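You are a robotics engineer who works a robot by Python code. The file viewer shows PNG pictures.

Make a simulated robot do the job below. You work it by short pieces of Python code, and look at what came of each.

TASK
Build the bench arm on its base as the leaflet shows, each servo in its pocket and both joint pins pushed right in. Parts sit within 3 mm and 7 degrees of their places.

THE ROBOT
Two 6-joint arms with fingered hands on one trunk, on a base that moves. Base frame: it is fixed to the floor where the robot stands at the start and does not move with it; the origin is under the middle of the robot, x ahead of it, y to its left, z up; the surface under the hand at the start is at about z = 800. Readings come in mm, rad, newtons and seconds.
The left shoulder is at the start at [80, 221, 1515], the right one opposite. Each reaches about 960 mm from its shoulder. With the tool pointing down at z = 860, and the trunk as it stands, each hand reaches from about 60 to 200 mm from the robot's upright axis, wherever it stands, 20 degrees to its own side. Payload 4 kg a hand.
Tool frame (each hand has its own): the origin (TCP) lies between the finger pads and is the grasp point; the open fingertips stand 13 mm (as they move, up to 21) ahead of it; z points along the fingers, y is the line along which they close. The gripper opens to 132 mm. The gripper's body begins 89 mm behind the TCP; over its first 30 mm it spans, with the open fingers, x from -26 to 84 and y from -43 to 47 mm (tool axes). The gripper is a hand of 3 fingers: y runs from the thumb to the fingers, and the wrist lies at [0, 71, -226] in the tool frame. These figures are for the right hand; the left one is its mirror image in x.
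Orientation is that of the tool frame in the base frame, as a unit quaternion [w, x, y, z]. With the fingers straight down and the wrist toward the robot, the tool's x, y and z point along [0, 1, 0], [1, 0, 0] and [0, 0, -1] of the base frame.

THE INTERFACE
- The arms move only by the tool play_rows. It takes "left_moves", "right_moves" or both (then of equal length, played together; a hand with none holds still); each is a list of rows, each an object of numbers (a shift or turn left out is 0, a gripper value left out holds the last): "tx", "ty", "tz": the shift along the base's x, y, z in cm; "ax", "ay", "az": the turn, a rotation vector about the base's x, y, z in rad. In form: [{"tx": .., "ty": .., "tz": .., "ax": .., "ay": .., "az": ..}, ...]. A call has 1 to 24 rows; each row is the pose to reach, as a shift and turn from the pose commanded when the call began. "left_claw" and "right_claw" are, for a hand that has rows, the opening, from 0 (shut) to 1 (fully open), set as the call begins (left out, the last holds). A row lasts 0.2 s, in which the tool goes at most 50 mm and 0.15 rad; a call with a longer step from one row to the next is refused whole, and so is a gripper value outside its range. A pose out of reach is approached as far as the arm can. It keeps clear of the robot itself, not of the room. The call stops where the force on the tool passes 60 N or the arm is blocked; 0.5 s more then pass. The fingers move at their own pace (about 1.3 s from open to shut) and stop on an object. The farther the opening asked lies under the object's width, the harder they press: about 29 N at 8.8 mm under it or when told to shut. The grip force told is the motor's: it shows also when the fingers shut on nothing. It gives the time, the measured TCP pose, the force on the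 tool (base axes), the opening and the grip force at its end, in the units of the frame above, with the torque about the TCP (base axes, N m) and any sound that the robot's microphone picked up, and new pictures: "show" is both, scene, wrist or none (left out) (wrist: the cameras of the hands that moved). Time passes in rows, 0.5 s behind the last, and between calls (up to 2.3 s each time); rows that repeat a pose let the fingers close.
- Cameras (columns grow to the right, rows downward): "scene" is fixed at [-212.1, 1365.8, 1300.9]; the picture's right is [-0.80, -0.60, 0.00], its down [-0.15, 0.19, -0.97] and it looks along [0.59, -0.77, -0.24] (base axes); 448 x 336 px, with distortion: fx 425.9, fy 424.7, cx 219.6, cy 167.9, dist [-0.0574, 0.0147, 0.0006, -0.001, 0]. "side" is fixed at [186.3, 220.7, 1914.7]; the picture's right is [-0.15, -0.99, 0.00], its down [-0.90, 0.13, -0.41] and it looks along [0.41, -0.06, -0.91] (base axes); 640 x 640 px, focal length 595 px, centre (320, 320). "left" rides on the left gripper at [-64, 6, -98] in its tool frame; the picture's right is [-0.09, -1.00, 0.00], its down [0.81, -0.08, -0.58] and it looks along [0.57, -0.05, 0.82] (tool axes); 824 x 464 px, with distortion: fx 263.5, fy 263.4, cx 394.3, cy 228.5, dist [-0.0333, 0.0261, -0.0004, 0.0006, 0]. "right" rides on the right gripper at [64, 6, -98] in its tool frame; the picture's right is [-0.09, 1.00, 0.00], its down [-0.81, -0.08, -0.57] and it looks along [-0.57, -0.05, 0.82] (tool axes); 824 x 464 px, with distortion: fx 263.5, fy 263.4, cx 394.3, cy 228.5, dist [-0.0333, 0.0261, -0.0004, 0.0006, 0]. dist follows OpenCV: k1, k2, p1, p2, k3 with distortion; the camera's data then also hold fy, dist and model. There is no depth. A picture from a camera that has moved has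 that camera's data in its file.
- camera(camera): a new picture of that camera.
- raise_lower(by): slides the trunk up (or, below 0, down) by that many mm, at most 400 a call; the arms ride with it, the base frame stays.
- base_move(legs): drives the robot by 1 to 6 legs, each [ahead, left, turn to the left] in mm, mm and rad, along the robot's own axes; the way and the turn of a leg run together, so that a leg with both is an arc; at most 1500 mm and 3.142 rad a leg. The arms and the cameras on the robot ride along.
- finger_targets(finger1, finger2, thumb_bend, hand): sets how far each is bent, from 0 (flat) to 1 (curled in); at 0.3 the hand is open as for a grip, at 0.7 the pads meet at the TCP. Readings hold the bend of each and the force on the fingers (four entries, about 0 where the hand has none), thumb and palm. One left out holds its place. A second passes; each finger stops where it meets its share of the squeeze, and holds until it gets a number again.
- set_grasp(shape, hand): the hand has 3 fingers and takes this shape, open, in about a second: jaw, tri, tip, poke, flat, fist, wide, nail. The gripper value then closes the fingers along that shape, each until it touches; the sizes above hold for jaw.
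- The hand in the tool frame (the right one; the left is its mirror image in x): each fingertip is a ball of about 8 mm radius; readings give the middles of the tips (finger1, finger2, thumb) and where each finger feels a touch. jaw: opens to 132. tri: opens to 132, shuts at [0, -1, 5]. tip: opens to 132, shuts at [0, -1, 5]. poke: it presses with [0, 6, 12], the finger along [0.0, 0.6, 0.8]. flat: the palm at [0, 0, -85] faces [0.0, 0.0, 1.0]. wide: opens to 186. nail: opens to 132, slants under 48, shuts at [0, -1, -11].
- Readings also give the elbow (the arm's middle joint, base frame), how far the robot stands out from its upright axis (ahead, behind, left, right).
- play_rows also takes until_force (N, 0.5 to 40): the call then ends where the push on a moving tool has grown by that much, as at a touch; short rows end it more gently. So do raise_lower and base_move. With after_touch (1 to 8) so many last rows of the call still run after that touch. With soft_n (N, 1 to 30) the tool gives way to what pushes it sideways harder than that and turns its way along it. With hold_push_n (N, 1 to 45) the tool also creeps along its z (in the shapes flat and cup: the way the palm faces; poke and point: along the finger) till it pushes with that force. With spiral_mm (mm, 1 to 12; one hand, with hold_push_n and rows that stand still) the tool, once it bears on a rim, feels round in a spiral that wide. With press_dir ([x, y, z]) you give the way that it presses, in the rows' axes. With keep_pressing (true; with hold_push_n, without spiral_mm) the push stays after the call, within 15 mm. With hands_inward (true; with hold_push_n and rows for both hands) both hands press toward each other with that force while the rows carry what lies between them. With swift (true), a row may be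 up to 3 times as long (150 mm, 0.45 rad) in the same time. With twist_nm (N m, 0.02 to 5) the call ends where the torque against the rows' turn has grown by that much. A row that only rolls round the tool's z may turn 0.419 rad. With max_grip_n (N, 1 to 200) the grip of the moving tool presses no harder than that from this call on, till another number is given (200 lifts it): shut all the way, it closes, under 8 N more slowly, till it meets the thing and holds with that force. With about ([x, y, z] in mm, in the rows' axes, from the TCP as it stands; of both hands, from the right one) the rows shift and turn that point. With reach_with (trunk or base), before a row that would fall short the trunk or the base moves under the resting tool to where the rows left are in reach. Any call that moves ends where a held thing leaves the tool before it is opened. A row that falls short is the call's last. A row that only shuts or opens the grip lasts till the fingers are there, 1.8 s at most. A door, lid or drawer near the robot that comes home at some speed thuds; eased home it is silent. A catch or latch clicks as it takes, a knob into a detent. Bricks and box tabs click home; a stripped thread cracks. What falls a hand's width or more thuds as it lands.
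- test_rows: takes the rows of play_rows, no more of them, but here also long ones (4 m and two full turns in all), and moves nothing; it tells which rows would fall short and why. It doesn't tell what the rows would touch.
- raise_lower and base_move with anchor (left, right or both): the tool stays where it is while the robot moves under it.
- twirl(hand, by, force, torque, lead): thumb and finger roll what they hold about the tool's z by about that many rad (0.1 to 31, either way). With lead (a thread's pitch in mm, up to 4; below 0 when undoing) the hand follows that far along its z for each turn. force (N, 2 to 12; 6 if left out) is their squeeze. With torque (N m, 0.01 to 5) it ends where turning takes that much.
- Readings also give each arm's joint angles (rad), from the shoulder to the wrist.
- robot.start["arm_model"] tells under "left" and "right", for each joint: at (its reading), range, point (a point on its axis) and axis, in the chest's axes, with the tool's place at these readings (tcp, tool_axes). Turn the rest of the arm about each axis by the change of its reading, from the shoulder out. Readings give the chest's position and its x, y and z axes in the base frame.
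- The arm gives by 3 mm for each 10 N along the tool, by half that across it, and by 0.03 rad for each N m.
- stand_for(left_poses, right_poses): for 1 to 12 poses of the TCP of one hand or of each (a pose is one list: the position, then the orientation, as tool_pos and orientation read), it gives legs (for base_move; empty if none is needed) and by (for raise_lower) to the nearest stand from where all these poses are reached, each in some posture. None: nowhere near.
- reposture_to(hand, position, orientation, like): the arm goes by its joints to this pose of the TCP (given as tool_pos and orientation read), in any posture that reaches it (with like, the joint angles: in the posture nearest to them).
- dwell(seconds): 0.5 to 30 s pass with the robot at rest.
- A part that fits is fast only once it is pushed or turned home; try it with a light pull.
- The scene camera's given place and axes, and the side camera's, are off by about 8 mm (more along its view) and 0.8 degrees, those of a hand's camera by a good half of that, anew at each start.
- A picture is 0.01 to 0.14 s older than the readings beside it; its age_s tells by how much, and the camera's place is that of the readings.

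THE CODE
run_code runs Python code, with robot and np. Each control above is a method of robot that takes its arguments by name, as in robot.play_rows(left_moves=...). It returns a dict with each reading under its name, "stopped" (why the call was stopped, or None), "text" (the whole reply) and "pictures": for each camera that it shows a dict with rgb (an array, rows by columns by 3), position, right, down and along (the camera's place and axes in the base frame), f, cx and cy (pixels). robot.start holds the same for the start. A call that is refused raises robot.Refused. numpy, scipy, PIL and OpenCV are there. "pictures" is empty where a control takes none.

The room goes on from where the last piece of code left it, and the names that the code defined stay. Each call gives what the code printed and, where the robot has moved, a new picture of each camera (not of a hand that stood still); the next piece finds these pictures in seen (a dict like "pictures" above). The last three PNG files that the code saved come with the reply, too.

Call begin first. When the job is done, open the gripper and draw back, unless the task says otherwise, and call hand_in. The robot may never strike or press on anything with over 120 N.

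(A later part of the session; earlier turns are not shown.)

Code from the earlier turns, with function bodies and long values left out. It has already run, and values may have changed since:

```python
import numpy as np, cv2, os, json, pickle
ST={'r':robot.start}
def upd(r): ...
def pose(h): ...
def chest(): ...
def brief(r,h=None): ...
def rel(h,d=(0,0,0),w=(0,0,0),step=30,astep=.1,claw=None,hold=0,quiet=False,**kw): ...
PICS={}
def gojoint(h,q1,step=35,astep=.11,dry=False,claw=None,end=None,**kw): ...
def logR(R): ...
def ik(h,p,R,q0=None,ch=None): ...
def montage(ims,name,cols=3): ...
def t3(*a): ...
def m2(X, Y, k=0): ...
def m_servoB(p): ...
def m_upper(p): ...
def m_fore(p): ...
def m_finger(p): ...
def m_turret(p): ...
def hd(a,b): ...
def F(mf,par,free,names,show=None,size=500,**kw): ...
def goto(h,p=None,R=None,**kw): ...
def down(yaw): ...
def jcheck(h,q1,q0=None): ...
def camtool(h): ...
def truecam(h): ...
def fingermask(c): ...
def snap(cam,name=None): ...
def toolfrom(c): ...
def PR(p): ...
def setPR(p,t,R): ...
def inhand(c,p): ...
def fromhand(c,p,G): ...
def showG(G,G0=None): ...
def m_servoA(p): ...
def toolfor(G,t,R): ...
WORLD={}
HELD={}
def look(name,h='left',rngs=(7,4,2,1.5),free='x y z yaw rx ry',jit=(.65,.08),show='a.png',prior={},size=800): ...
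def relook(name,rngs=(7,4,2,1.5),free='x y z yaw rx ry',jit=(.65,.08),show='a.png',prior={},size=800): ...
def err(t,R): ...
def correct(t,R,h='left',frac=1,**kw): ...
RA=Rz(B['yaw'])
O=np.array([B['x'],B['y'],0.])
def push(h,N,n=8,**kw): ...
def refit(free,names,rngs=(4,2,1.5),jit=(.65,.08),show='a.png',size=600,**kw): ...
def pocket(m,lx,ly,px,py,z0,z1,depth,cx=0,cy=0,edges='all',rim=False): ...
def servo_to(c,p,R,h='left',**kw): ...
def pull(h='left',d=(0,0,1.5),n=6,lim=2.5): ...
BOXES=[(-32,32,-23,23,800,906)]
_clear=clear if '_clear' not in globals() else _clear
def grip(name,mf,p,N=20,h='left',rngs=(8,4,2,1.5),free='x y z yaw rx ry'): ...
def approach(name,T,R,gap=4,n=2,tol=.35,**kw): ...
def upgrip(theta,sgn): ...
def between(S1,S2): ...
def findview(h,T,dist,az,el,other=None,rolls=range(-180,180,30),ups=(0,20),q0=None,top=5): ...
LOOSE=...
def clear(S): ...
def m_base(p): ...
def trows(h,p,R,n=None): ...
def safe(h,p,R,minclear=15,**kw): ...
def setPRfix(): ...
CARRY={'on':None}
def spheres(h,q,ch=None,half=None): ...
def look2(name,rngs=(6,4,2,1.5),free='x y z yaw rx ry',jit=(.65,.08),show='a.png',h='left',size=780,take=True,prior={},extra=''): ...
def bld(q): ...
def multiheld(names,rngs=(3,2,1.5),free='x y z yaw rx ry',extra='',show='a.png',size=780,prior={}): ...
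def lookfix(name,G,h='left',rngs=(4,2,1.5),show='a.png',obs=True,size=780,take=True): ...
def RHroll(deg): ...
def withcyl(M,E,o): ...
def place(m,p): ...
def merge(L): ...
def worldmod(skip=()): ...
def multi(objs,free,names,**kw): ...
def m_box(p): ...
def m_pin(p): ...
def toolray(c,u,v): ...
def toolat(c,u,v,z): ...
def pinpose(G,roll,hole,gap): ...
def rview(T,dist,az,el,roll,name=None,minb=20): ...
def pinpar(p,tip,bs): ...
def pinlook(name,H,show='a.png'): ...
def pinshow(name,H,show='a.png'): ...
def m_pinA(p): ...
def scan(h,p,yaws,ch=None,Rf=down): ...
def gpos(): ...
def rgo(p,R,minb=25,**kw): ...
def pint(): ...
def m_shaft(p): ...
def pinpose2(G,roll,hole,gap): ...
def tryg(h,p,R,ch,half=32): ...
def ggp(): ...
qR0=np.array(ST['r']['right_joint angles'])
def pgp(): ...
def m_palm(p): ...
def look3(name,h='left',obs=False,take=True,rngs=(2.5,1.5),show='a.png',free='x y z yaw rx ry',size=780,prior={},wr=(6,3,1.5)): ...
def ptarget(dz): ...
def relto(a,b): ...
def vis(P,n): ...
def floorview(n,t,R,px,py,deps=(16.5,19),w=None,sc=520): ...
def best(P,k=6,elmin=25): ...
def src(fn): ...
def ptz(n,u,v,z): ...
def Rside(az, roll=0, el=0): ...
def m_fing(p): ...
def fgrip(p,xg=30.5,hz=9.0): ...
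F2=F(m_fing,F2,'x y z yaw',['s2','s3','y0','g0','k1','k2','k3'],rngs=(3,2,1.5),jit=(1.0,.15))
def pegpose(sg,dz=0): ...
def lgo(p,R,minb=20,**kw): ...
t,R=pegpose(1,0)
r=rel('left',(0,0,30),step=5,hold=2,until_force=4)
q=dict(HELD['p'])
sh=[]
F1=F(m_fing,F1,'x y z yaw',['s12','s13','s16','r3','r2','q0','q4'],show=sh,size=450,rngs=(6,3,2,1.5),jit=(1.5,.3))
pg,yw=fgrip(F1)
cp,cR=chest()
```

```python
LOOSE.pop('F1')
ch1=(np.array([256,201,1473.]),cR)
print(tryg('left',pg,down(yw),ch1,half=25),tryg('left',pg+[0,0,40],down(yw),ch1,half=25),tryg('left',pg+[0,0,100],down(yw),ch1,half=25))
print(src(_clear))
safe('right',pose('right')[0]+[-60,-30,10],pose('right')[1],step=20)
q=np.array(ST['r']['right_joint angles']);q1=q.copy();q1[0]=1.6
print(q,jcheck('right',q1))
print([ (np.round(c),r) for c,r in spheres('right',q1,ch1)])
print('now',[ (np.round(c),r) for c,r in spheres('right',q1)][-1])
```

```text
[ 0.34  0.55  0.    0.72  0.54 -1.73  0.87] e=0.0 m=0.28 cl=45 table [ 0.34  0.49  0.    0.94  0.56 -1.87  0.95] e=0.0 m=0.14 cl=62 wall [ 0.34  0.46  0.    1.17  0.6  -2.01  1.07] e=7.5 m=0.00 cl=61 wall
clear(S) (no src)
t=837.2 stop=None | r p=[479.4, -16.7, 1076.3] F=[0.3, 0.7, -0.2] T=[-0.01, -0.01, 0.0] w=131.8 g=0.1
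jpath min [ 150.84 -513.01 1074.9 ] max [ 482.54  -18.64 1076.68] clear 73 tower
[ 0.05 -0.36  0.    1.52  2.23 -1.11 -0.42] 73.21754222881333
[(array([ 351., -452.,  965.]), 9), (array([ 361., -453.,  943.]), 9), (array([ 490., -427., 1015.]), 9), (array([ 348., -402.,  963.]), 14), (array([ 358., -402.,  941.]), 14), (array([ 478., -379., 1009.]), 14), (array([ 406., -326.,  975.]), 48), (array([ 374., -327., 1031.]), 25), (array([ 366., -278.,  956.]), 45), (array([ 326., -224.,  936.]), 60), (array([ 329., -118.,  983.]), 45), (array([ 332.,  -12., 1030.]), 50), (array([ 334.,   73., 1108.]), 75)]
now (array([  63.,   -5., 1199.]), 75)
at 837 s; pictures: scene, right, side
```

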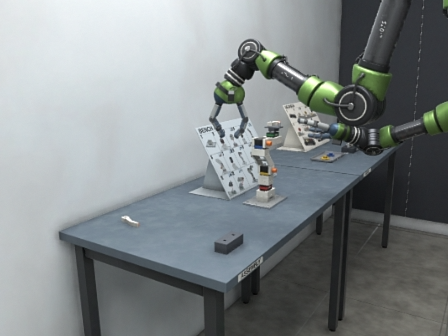

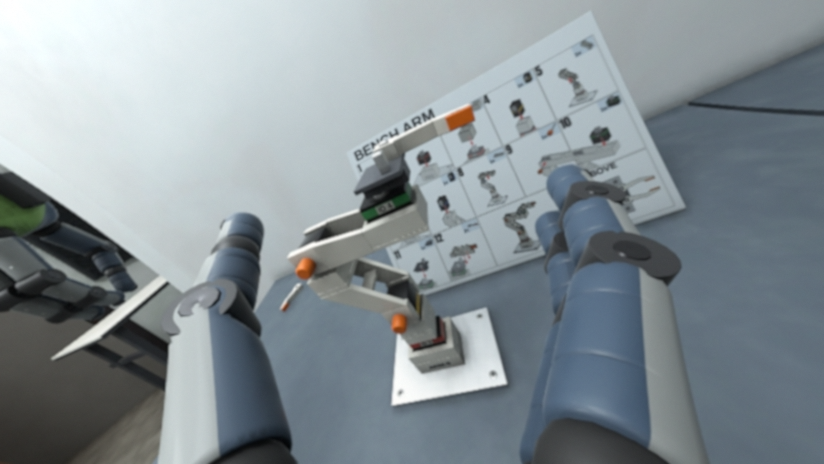

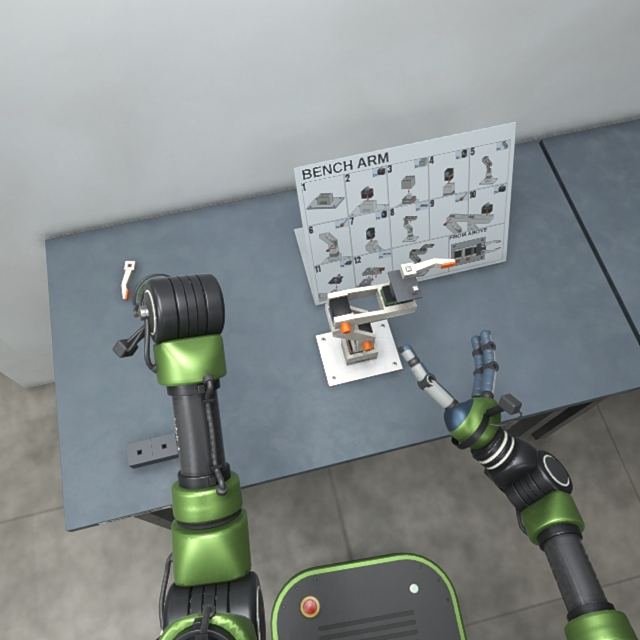

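```python
q1=np.array([1.6,-.1,0,1.45,2.1,-1.2,0]);print(jcheck('right',q1))
gojoint('right',q1)
pL=pg+[0,0,55]+[-270,-80,90]
qL,e,mg=ik('left',pL,down(yw),[.34,.49,0,.94,.56,-1.87,.95]);print(qL,e,mg,ST['r']['left_joint angles'])
print(jcheck('left',qL));gojoint('left',qL,dry=True)
```

```text
jpath min [ 191.96 -609.02 1076.68] max [ 502.52  -18.64 1121.79] clear 65 tower
65.25692627607656
t=841.9 stop=None | r p=[198.9, -608.7, 1119.0] F=[-0.3, 0.3, -0.3] T=[-0.01, 0.0, -0.03] w=131.8 g=0.0
[ 0.34  0.49  0.    1.    0.57 -1.91  0.98] 0.0017217487365163765 0.10059373662603743 [-0.037, 0.155, 0.0, 1.899, -0.407, -1.473, -2.574]
jpath min [533.86 314.68 959.22] max [ 650.52  452.45 1101.18] clear 124 PIN
124.28286806237816
[ 542.3   359.69 1091.36] z [ 0.01 -0.07 -1.  ] y [-0.77 -0.64  0.04]
[ 553.57  343.21 1080.51] z [ 0.05 -0.22 -0.97] y [-0.64 -0.75  0.14]
[ 566.64  330.21 1072.95] z [ 0.11 -0.35 -0.93] y [-0.49 -0.83  0.26]
[ 581.16  321.51 1067.68] z [ 0.18 -0.45 -0.88] y [-0.32 -0.87  0.38]
[ 596.48  317.65 1063.62] z [ 0.27 -0.51 -0.82] y [-0.14 -0.86  0.49]
[ 611.79  318.8  1059.71] z [ 0.36 -0.54 -0.77] y [ 0.05 -0.81  0.59]
[ 626.12  324.79 1055.04] z [ 0.44 -0.53 -0.72] y [ 0.24 -0.71  0.67]
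[ 638.42  335.1  1048.91] z [ 0.52 -0.49 -0.7 ] y [ 0.42 -0.57  0.71]
[ 647.69  348.93 1040.92] z [ 0.58 -0.43 -0.69] y [ 0.57 -0.4   0.72]
[ 653.06  365.22 1030.97] z [ 0.62 -0.35 -0.7 ] y [ 0.69 -0.2   0.7 ]
[ 653.83  382.79 1019.28] z [ 0.62 -0.27 -0.74] y [0.76 0.01 0.64]
[ 649.59  400.42 1006.4 ] z [ 0.6  -0.18 -0.78] y [0.8  0.21 0.56]
[640.24 416.93 993.14] z [ 0.54 -0.1  -0.84] y [0.79 0.41 0.46]
[626.02 431.28 980.46] z [ 0.44 -0.04 -0.89] y [0.73 0.59 0.34]
[607.48 442.7  969.46] z [ 0.32  0.   -0.95] y [0.64 0.74 0.22]
[585.5  450.66 961.2 ] z [ 0.18  0.02 -0.98] y [0.51 0.86 0.11]
[561.15 454.99 956.68] z [ 0.02  0.   -1.  ] y [0.35 0.94 0.01]
[556.95 455.37 956.34] z [-0. -0. -1.] y [ 0.32  0.95 -0.  ]
at 842 s; pictures: scene, right, side
```

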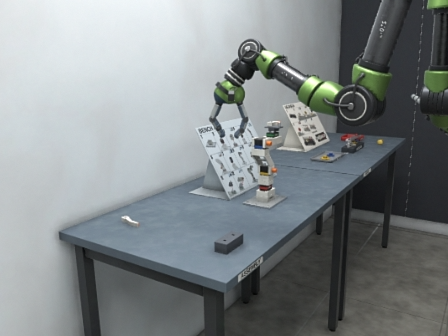

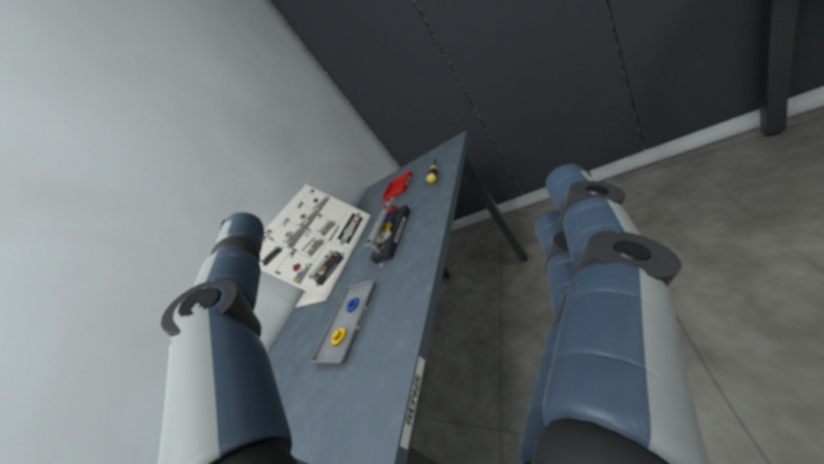

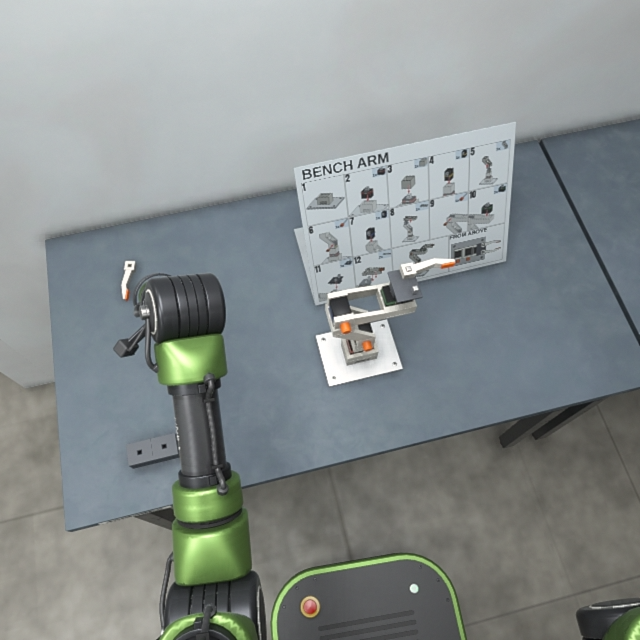

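```python
gojoint('left',qL,end=(pL,down(yw)),claw=.3)
print(ST['r']['left_joint angles'])
r=upd(robot.base_move(legs=[[0,80,0],[150,0,0]]));brief(r);print(r['robot x, y, heading'],r['chest position'],r['right_elbow'],r['stands out'])
```

```text
t=849.7 stop=None | l p=[554.8, 453.7, 960.8] F=[0.0, 1.2, -0.1] T=[0.0, -0.01, -0.02] w=39.3 g=0.2
[0.335, 0.473, 0.0, 1.033, 0.572, -1.923, 0.998]
t=852.7 stop=None | l p=[703.8, 534.0, 961.2] F=[1.1, -0.3, -0.1] T=[0.02, -0.03, -0.01] w=39.6 g=0.0 | r p=[345.9, -526.7, 1120.2] F=[0.6, 1.2, -0.2] T=[-0.04, 0.03, 0.03] w=131.8 g=0.0
[135.1, 202.3, 0.002] [134.1, 203.3, 1563.8] [210.5, -21.1, 1185.3] [661.0, 290.0, 458.0, 773.0]
at 853 s; pictures: scene, right, left, side
```

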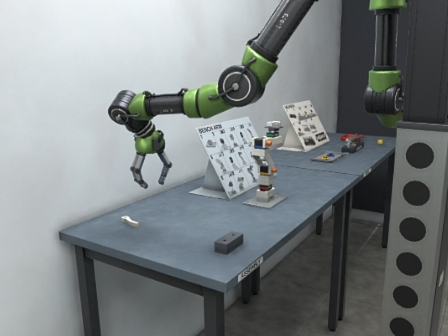

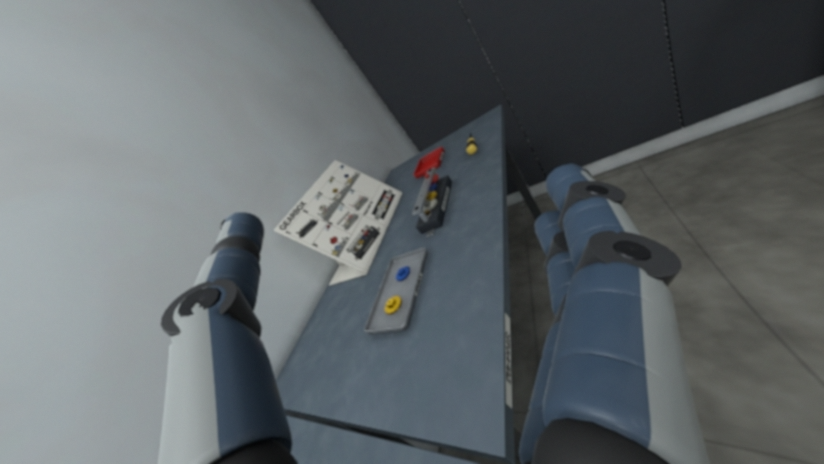

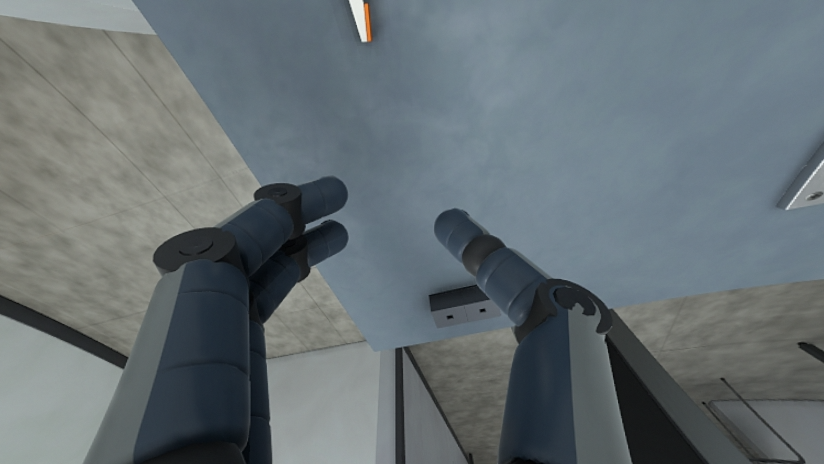

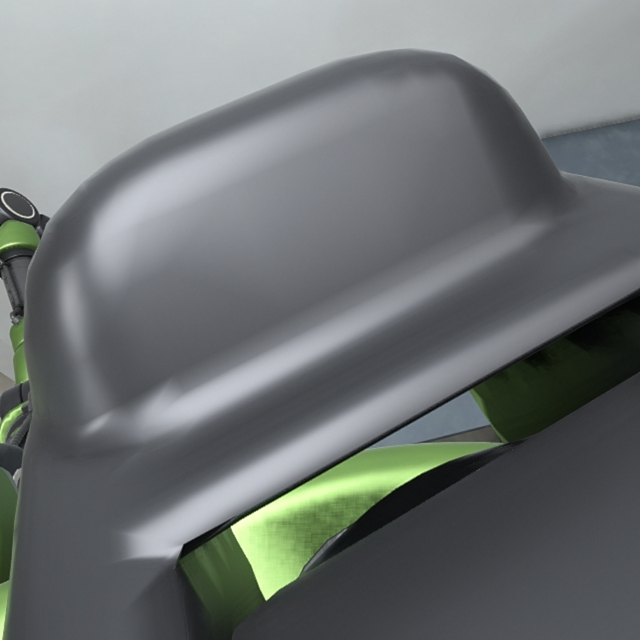

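```python
r=upd(robot.raise_lower(by=-90));brief(r)
r=upd(robot.base_move(legs=[[117,0,0]]));brief(r);print(r['robot x, y, heading'],r['chest position'],r['right_elbow'],r['left_joint angles'])
snap('left','k11')
sh=[];F1=F(m_fing,F1,'x y z yaw',['s12','s13','s16','k11'],show=sh,size=600,rngs=(8,5,3,2,1.5),jit=(1.2,.2))
montage([sh[-1]],'a.png',cols=1);print(fgrip(F1),toolfrom(PICS['k11'])[0])
```

```text
t=854.5 stop=None | l p=[703.8, 532.9, 871.9] F=[0.6, -0.8, -1.2] T=[0.03, 0.01, 0.01] w=39.6 g=0.0 | r p=[346.6, -528.5, 1029.5] F=[-0.3, 0.3, -0.2] T=[-0.01, 0.04, -0.01] w=131.8 g=0.1
t=856.7 stop=None | l p=[821.6, 532.9, 870.9] F=[0.0, -0.2, 0.6] T=[-0.02, 0.02, 0.0] w=39.6 g=0.1 | r p=[463.4, -526.9, 1028.7] F=[-0.1, -1.1, -0.2] T=[-0.03, 0.04, 0.03] w=131.8 g=0.1
[249.7, 203.9, -0.005] [251.4, 202.0, 1473.6] [328.1, -21.8, 1098.3] [0.333, 0.473, 0.0, 1.031, 0.571, -1.922, 0.998]
x=854.10(0.71) y=524.29(0.71) z=800.31(0.78) yaw=169.96(0.14)
  n,med|e|: [(114, 0.09), (98, 0.2), (107, 0.21), (132, 0.15)]
(array([824.62, 532.72, 813.81]), np.float64(71.20024171169388)) [821.88 533.63 871.66]
at 857 s; pictures: scene, right, left, side, a.png
```

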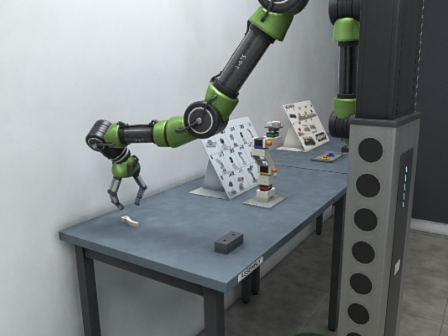

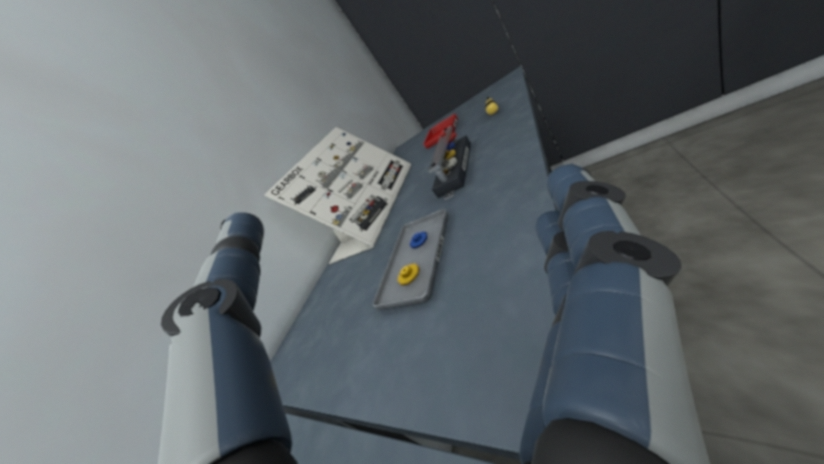

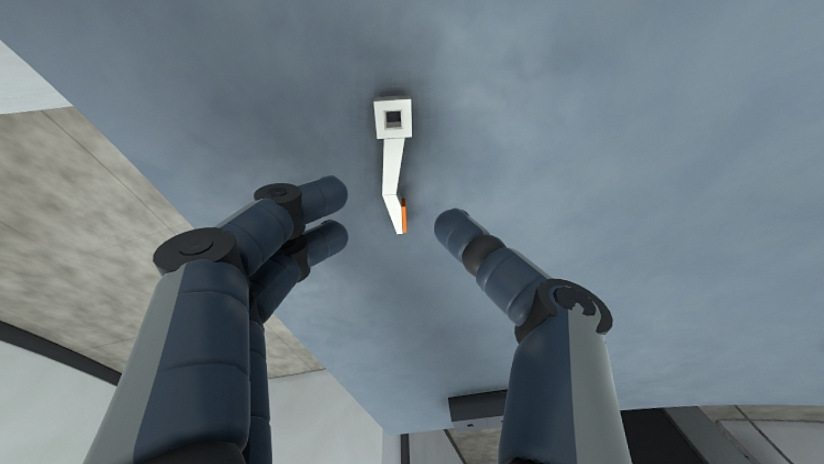

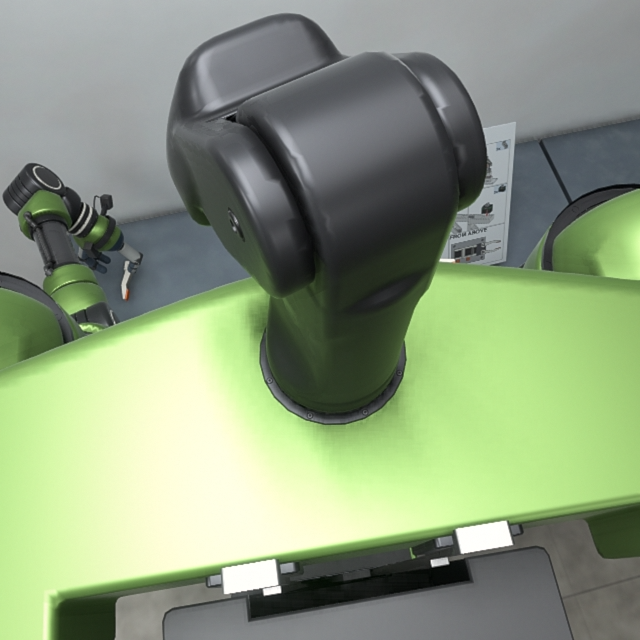

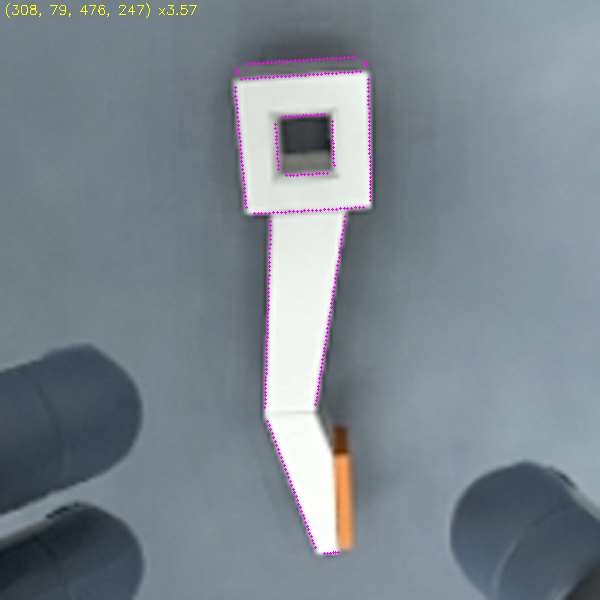

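```python
pg,yw=fgrip(F1,32);pg=pg+down(yw)[:,1]*.8
servo_to(PICS['k11'],pg+[0,0,14],down(yw),claw=.22,hold=3,step=8)
snap('left','k12');F1=F(m_fing,F1,'x y z yaw',['s12','s13','k11','k12'],rngs=(3,2,1.5),jit=(1.0,.15))
pg,yw=fgrip(F1,32);pg=pg+down(yw)[:,1]*.8;print(pg,toolfrom(PICS['k12'])[0])
servo_to(PICS['k12'],pg+[0,0,5],down(yw),hold=2)
r=rel('left',(0,0,-8),step=.7,until_force=2.5)
snap('left','k13');F1=F(m_fing,F1,'x y z yaw',['s12','s13','k11','k12','k13'],rngs=(3,2,1.5),jit=(1.0,.15))
tp,tR=toolfrom(PICS['k13']);t,R=PR(F1);print('tcp in part',R.T@(tp-t),np.degrees(logR(tR@down(yw).T)),r['chest position'])
for q in ST['r']['left_fingertips']: print(R.T@(tp+tR@np.array(q)-t))
```

```text
t=858.9 stop=None | l p=[823.6, 534.3, 826.0] F=[-0.6, 0.0, -1.2] T=[0.03, 0.01, -0.01] w=29.8 g=0.0
x=854.21(0.56) y=524.11(0.55) z=799.94(0.61) yaw=169.96(0.11)
  n,med|e|: [(114, 0.09), (98, 0.2), (132, 0.16), (163, 0.14)]
[823.55 533.78 813.44] [824.25 534.08 826.67]
t=859.8 stop=None | l p=[822.8, 533.3, 818.3] F=[0.2, 0.0, 0.6] T=[-0.02, -0.01, -0.02] w=29.8 g=0.0
t=862.2 stop=stopped in row 10 (left hand): the force on the tool changed by as much as was asked; the commanded pose now lies on the row's line, as far along as the tool got | l p=[821.9, 533.2, 814.2] F=[-0.2, 0.2, 0.5] T=[0.0, -0.03, -0.01] w=29.8 g=0.1
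x=854.13(0.49) y=524.39(0.49) z=799.88(0.53) yaw=169.94(0.09)
  n,med|e|: [(114, 0.08), (98, 0.2), (132, 0.16), (163, 0.15), (181, 0.17)]
tcp in part [32.15 -3.65 14.63] [-0.05 -0.28  0.1 ] [253.7, 201.8, 1473.2]
[ 16.73 -24.48  10.5 ]
[ 39.58 -27.85   9.89]
[36.14 20.72 10.61]
at 862 s; pictures: scene, left, side
```

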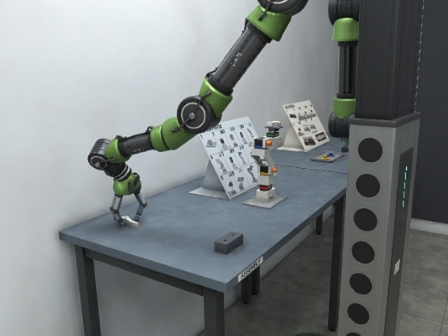

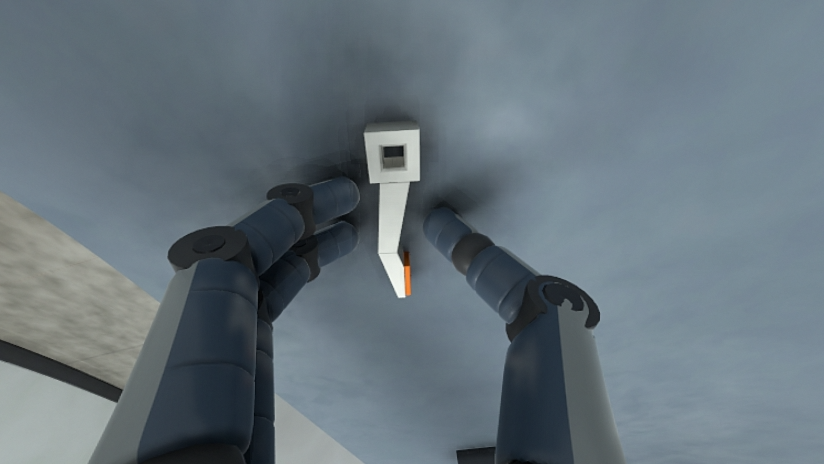

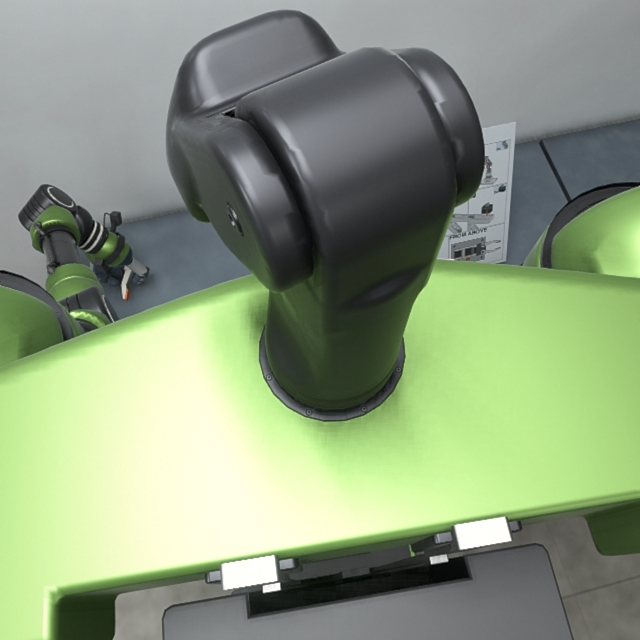

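```python
p=grip('k14',m_fing,F1,N=20)
r=rel('left',(0,0,20),step=5,hold=2)
CARRY['on']='left'
p=look('k15');print(ST['r']['left_finger forces'],ST['r']['left_fingertips'])
```

```text
t=864.1 stop=None | l p=[821.8, 533.2, 814.3] F=[-1.1, 0.1, -0.9] T=[-0.02, -0.05, -0.01] w=7.1 g=20.0
[[-12.4, 10.0, 5.4], [11.6, 9.1, 4.5], [-0.2, -11.7, 3.0]] [10.2, 9.1, 0.1, 0.1, 19.2, 0.0]
x=852.70(0.65) y=522.92(0.63) z=800.63(0.58) yaw=169.15(0.13) rx=4.07(1.29) ry=-1.11(0.28)
  n,med|e|: [(158, 0.13)]
in hand t [-32.26  -1.12  14.32] change [ 0.88 -1.44 -0.51] rot [4.18 0.49 0.77]
  d [-0.08 -0.35  0.23 -0.01  0.03  0.04] tool [822.44 534.34 814.81] read [821.8 533.2 814.3]
t=865.4 stop=None | l p=[823.4, 533.1, 834.0] F=[-0.1, 0.3, 1.4] T=[-0.02, -0.01, 0.01] w=7.1 g=19.7
x=853.66(0.63) y=521.88(0.49) z=821.19(0.53) yaw=169.01(0.12) rx=4.93(1.00) ry=-0.87(0.28)
  n,med|e|: [(171, 0.13)]
in hand t [-32.41  -1.36  14.1 ] change [-0.15 -0.23 -0.22] rot [ 0.8  -0.36  0.09]
  d [ 0.13  0.39 -0.33  0.01 -0.04 -0.04] tool [823.34 533.58 835.17] read [823.4 533.1 834. ]
[10.1, 9.1, 0.1, 0.0, 19.1, 0.1] [[-12.4, 10.0, 5.4], [11.6, 9.1, 4.5], [-0.2, -11.7, 3.0]]
at 865 s; pictures: scene, left, side, a.png
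```

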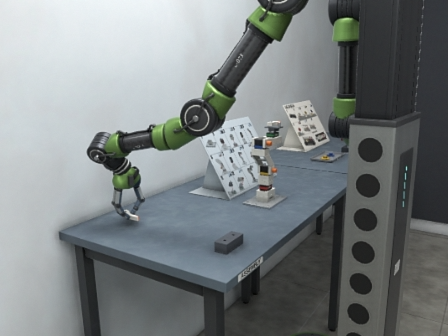

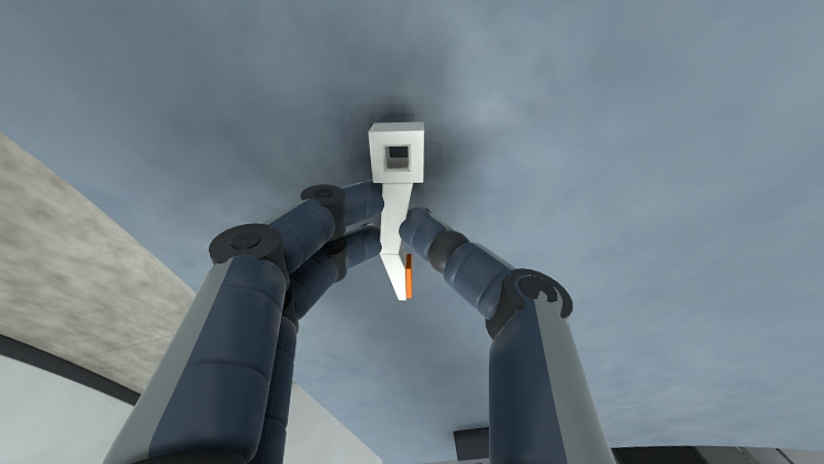

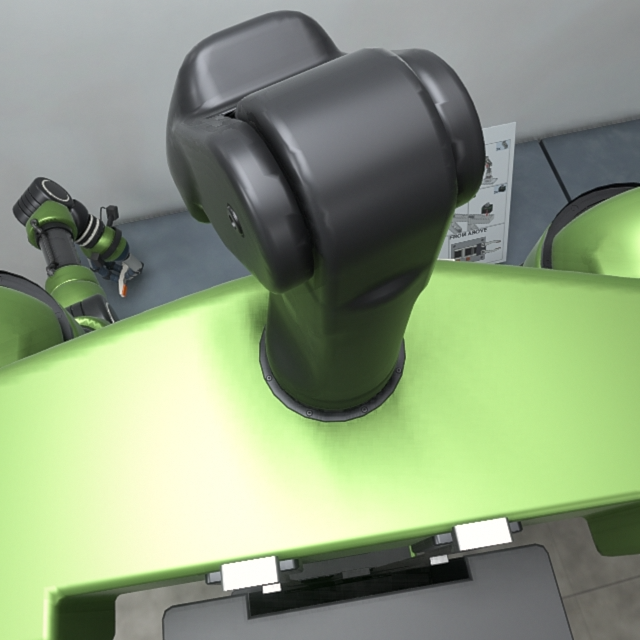

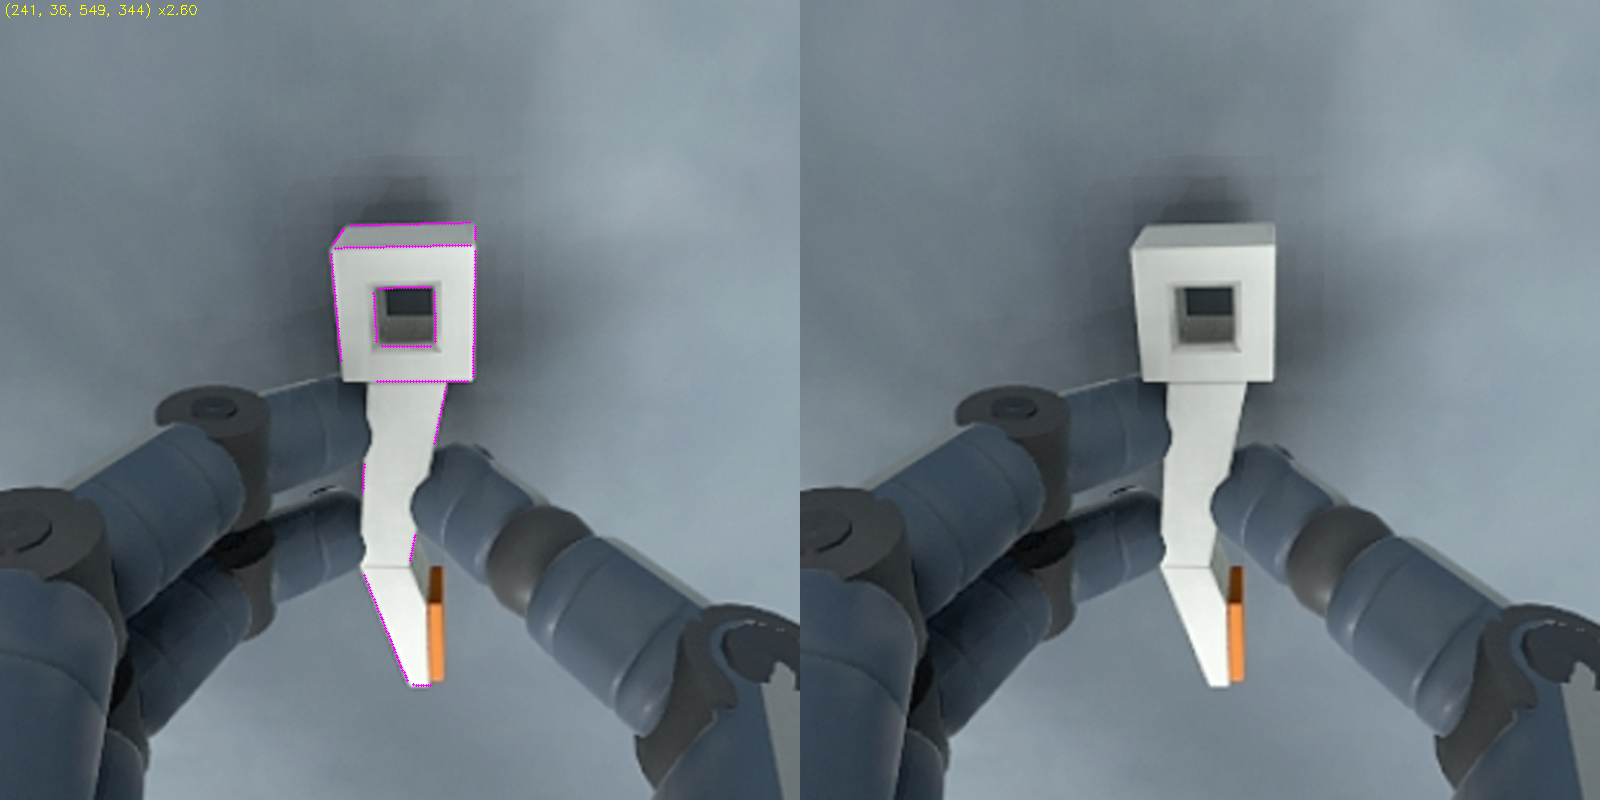

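```python
rel('left',(0,0,32),step=8)
r=upd(robot.base_move(legs=[[-117,0,0]]));brief(r)
r=upd(robot.raise_lower(by=90));brief(r)
r=upd(robot.base_move(legs=[[-150,0,0],[0,-82,0]]));brief(r);print(r['robot x, y, heading'],r['chest position'],r['left_joint angles'])
p=look('k16',show=None);print(r['left_finger forces'])
qL2,e,mg=ik('left',np.array([540,370,1100.]),down(215),[-0.037,0.155,0.0,1.899,-0.407,-1.473,-2.574]);print(qL2,e,mg)
print(jcheck('left',qL2))
```

```text
t=866.7 stop=None | l p=[823.3, 532.9, 866.6] F=[0.3, -0.3, -0.5] T=[0.01, -0.02, 0.02] w=7.0 g=19.7
t=868.8 stop=None | l p=[708.1, 532.5, 867.0] F=[-0.3, -0.2, -0.6] T=[-0.04, 0.0, 0.0] w=7.0 g=20.0 | r p=[348.8, -527.9, 1028.7] F=[0.4, 0.2, -0.7] T=[-0.02, -0.01, 0.02] w=131.8 g=0.0
t=870.6 stop=None | l p=[708.3, 532.8, 956.6] F=[-0.2, -0.3, 0.8] T=[0.0, 0.0, 0.02] w=7.0 g=20.3 | r p=[346.7, -526.0, 1120.1] F=[-0.8, -0.2, 1.0] T=[-0.01, -0.02, -0.03] w=131.8 g=0.0
t=873.5 stop=None | l p=[557.1, 451.3, 956.9] F=[0.1, 0.0, -0.7] T=[0.01, 0.02, 0.0] w=6.9 g=20.4 | r p=[195.9, -607.0, 1120.6] F=[0.2, 0.3, 0.0] T=[0.03, -0.01, 0.0] w=131.8 g=0.0
[-18.7, 116.0, -0.008] [-14.2, 121.6, 1564.6] [0.335, 0.473, 0.0, 1.021, 0.571, -1.908, 0.986]
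x=587.87(0.40) y=440.50(0.57) z=943.04(0.59) yaw=168.91(0.13) rx=3.36(1.19) ry=-1.12(0.30)
  n,med|e|: [(278, 0.13)]
in hand t [-32.25  -1.31  14.69] change [0.17 0.05 0.6 ] rot [-1.65  0.42 -0.06]
  d [-1.17  0.31  0.17  0.02  0.07 -0.09] tool [557.76 452.24 957.63] read [557.1 451.3 956.9]
[10.0, 9.1, 0.0, 0.0, 19.2, 0.1]
[-0.02  0.17  0.    1.88 -0.39 -1.46 -2.58] 5.124478784831269e-05 0.41754847191484457
jpath min [539.99 316.44 959.68] max [ 652.45  448.26 1100.  ] clear 115 PIN
114.5095472635351
at 874 s; pictures: scene, right, left, side
```

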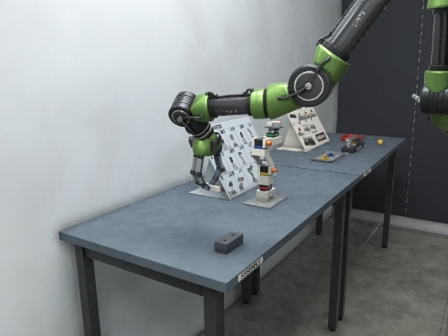

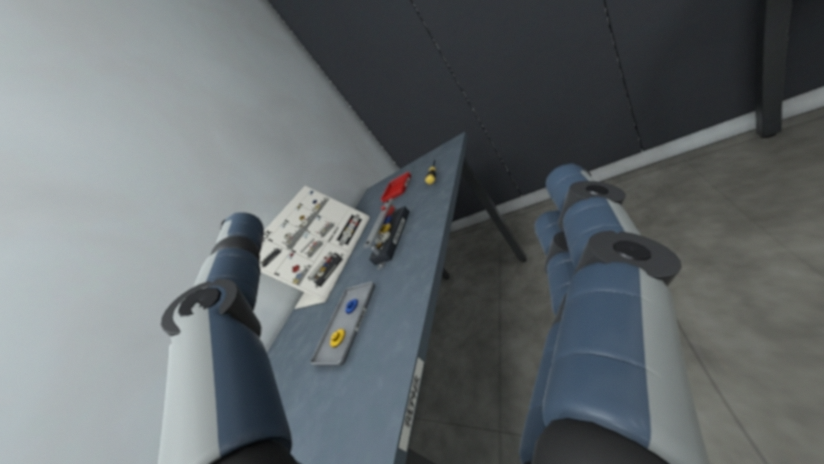

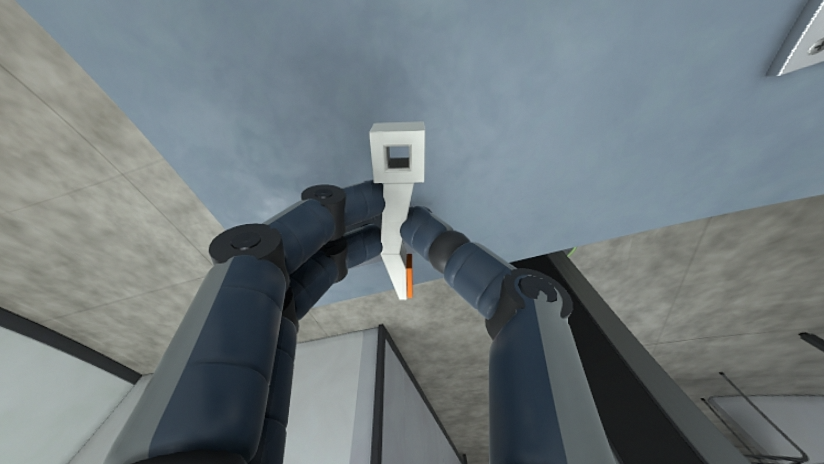

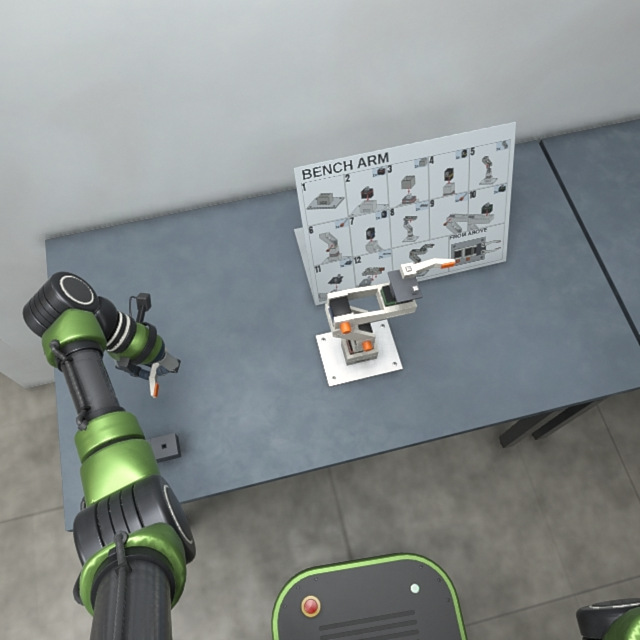

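```python
gojoint('left',qL2,end=(np.array([540,370,1100.]),down(215)))
p=look('k17',show=None);print(ST['r']['left_joint angles'])
t,R=pegpose(-1,35);pT,RT=toolfor(HELD['G'],t,R);print(t,pT,RT)
qh,e,mg=ik('left',pT,RT);print(qh,e,mg)
S1=spheres('left',qh);S2=spheres('left',ik('left',pT-[0,0,35],RT,qh)[0]);S3=spheres('left',ik('left',pT+[0,0,25],RT,qh)[0])
qv=np.array([-0.09,-0.18,0,1.35,2.33,-1.02,-0.52])
for az,el,d in((175,10,160),(185,10,160),(195,8,160)):
    print(az,el);V=findview('right',np.array([578,11,1090.]),d,az,el,other=[S1,S2,S3],top=2,rolls=range(0,61,15),q0=qv)
```

```text
t=881.2 stop=None | l p=[539.3, 367.5, 1099.9] F=[0.2, -0.6, -0.4] T=[-0.02, 0.02, -0.03] w=7.0 g=19.9
x=522.98(0.41) y=394.35(0.44) z=1085.86(0.46) yaw=-46.94(0.13) rx=2.95(1.05) ry=-0.86(0.27)
  n,med|e|: [(232, 0.25)]
in hand t [-32.42  -1.35  14.93] change [-0.18 -0.04  0.24] rot [-0.06 -0.11  0.07]
  d [ 0.05  0.48 -0.37  0.06  0.02  0.01] tool [ 540.7   367.09 1100.64] read [ 539.3  367.5 1099.9]
[-0.028, 0.164, 0.0, 1.892, -0.401, -1.48, -2.578]
[ 576.08   10.05 1109.41] [ 573.99  -22.73 1123.45] [[-0.05 -1.   -0.06]
 [-1.    0.05  0.03]
 [-0.03  0.06 -1.  ]]
[-0.67  0.61  0.    1.28 -0.38 -1.38 -2.55] 0.04023177252243093 0.45167456531043815
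175 10
(60, 20, 0.25, 38, 50, array([-0.65, -0.12,  0.  ,  1.33, -2.61, -0.99, -1.33]), array([ 528.4 ,   46.91, 1078.82]))
(0, 20, 0.52, 18, 25, array([-0.29, -0.29,  0.  ,  1.53,  2.34, -0.46, -0.95]), array([ 522.54,   14.13, 1061.91]))
185 10
(15, 20, 0.55, 36, 25, array([-0.18, -0.26,  0.  ,  1.46,  2.31, -0.75, -0.72]), array([ 522.14,   14.14, 1062.73]))
(0, 20, 0.87, 31, 23, array([-0.08, -0.28,  0.  ,  1.52,  1.94, -0.77, -0.61]), array([ 522.84,    4.46, 1061.91]))
195 8
(30, 20, 0.52, 47, 31, array([-0.1 , -0.22,  0.  ,  1.37,  2.35, -1.02, -0.53]), array([ 521.47,   13.63, 1064.09]))
(15, 20, 0.8, 46, 26, array([ 0.01, -0.21,  0.  ,  1.39,  2.06, -1.06, -0.53]), array([ 523.39,    4.65, 1060.81]))
at 881 s; pictures: scene, left, side
```

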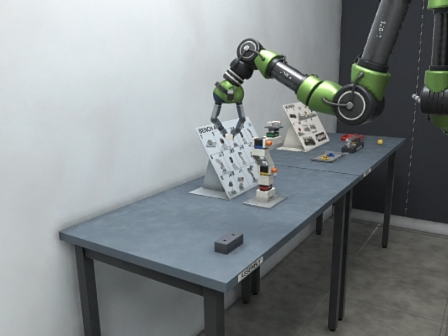

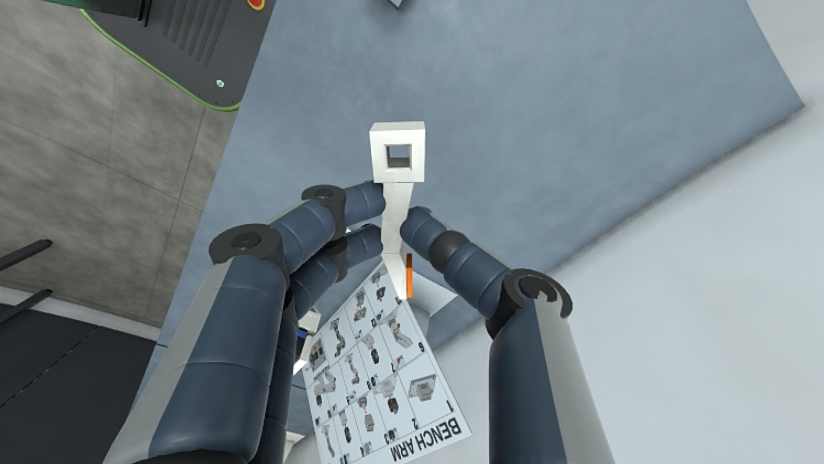

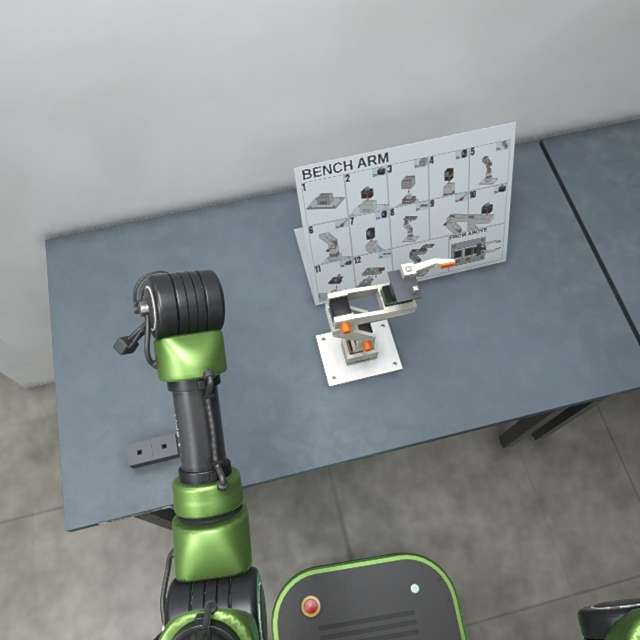

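```python
V=findview('right',np.array([578,11,1090.]),163,195,8,other=[S1,S2,S3],top=1,rolls=[30],q0=qv)
pv,Rv=V[0][7],V[0][8]
pb=pv+[-60,-30,10];qb,e,mg=ik('right',pb,Rv,qv);print(qb,e,mg)
cl=jcheck('right',qb);assert cl>40
gojoint('right',qb,end=(pb,Rv));print(ST['r']['right_joint angles'])
rgo(pv,Rv)
lgo(np.array([585,150,1152.]),down(190),step=25)
lgo(pT+[0,0,25],RT,step=20)
lgo(pT,RT,step=8,hold=3,minclear=8)
p=look3('k18',obs=True,rngs=(4,3,2,1.5))
```

```text
(30, 20, 0.52, 49, 32, array([-0.1 , -0.23,  0.  ,  1.38,  2.34, -1.02, -0.53]), array([ 518.6 ,   12.86, 1064.51]))
[ 0.03 -0.39  0.    1.53  2.25 -1.12 -0.45] 0.0002147369377820048 0.6109868598999006
jpath min [ 191.86 -612.01 1074.51] max [ 492.33  -17.14 1118.76] clear 75 tower
t=885.8 stop=None | r p=[457.9, -17.2, 1073.1] F=[0.2, 1.4, 0.2] T=[0.01, 0.05, 0.0] w=131.8 g=0.1
[0.045, -0.396, 0.0, 1.527, 2.251, -1.138, -0.445]
gap to left 236
t=887.1 stop=None | r p=[520.2, 13.2, 1064.8] F=[0.1, -0.4, -0.2] T=[0.01, -0.04, -0.02] w=131.8 g=0.1
gap to right 77
t=890.3 stop=None | l p=[586.8, 150.4, 1152.2] F=[0.6, 0.3, -0.7] T=[-0.03, 0.0, 0.01] w=7.0 g=19.9
gap to right 52
t=892.5 stop=None | l p=[572.5, -22.0, 1146.9] F=[0.1, -0.3, -0.2] T=[-0.02, 0.02, -0.01] w=6.6 g=20.0
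gap to right 63
t=893.8 stop=None | l p=[574.1, -22.6, 1125.1] F=[0.5, -0.2, -0.1] T=[-0.01, -0.03, 0.0] w=6.6 g=19.5
x=575.75(0.20) y=9.90(0.10) z=1111.39(0.17) yaw=-85.25(0.12) rx=-1.37(0.86) ry=1.63(0.10)
  n,med|e|: [(713, 0.31), (1237, 0.39)]
in hand t [-32.79  -1.94  13.93] change [-0.36 -0.58 -1.  ] rot [-1.28 -0.68  0.42]
at 894 s; pictures: scene, right, left, side, a.png
```

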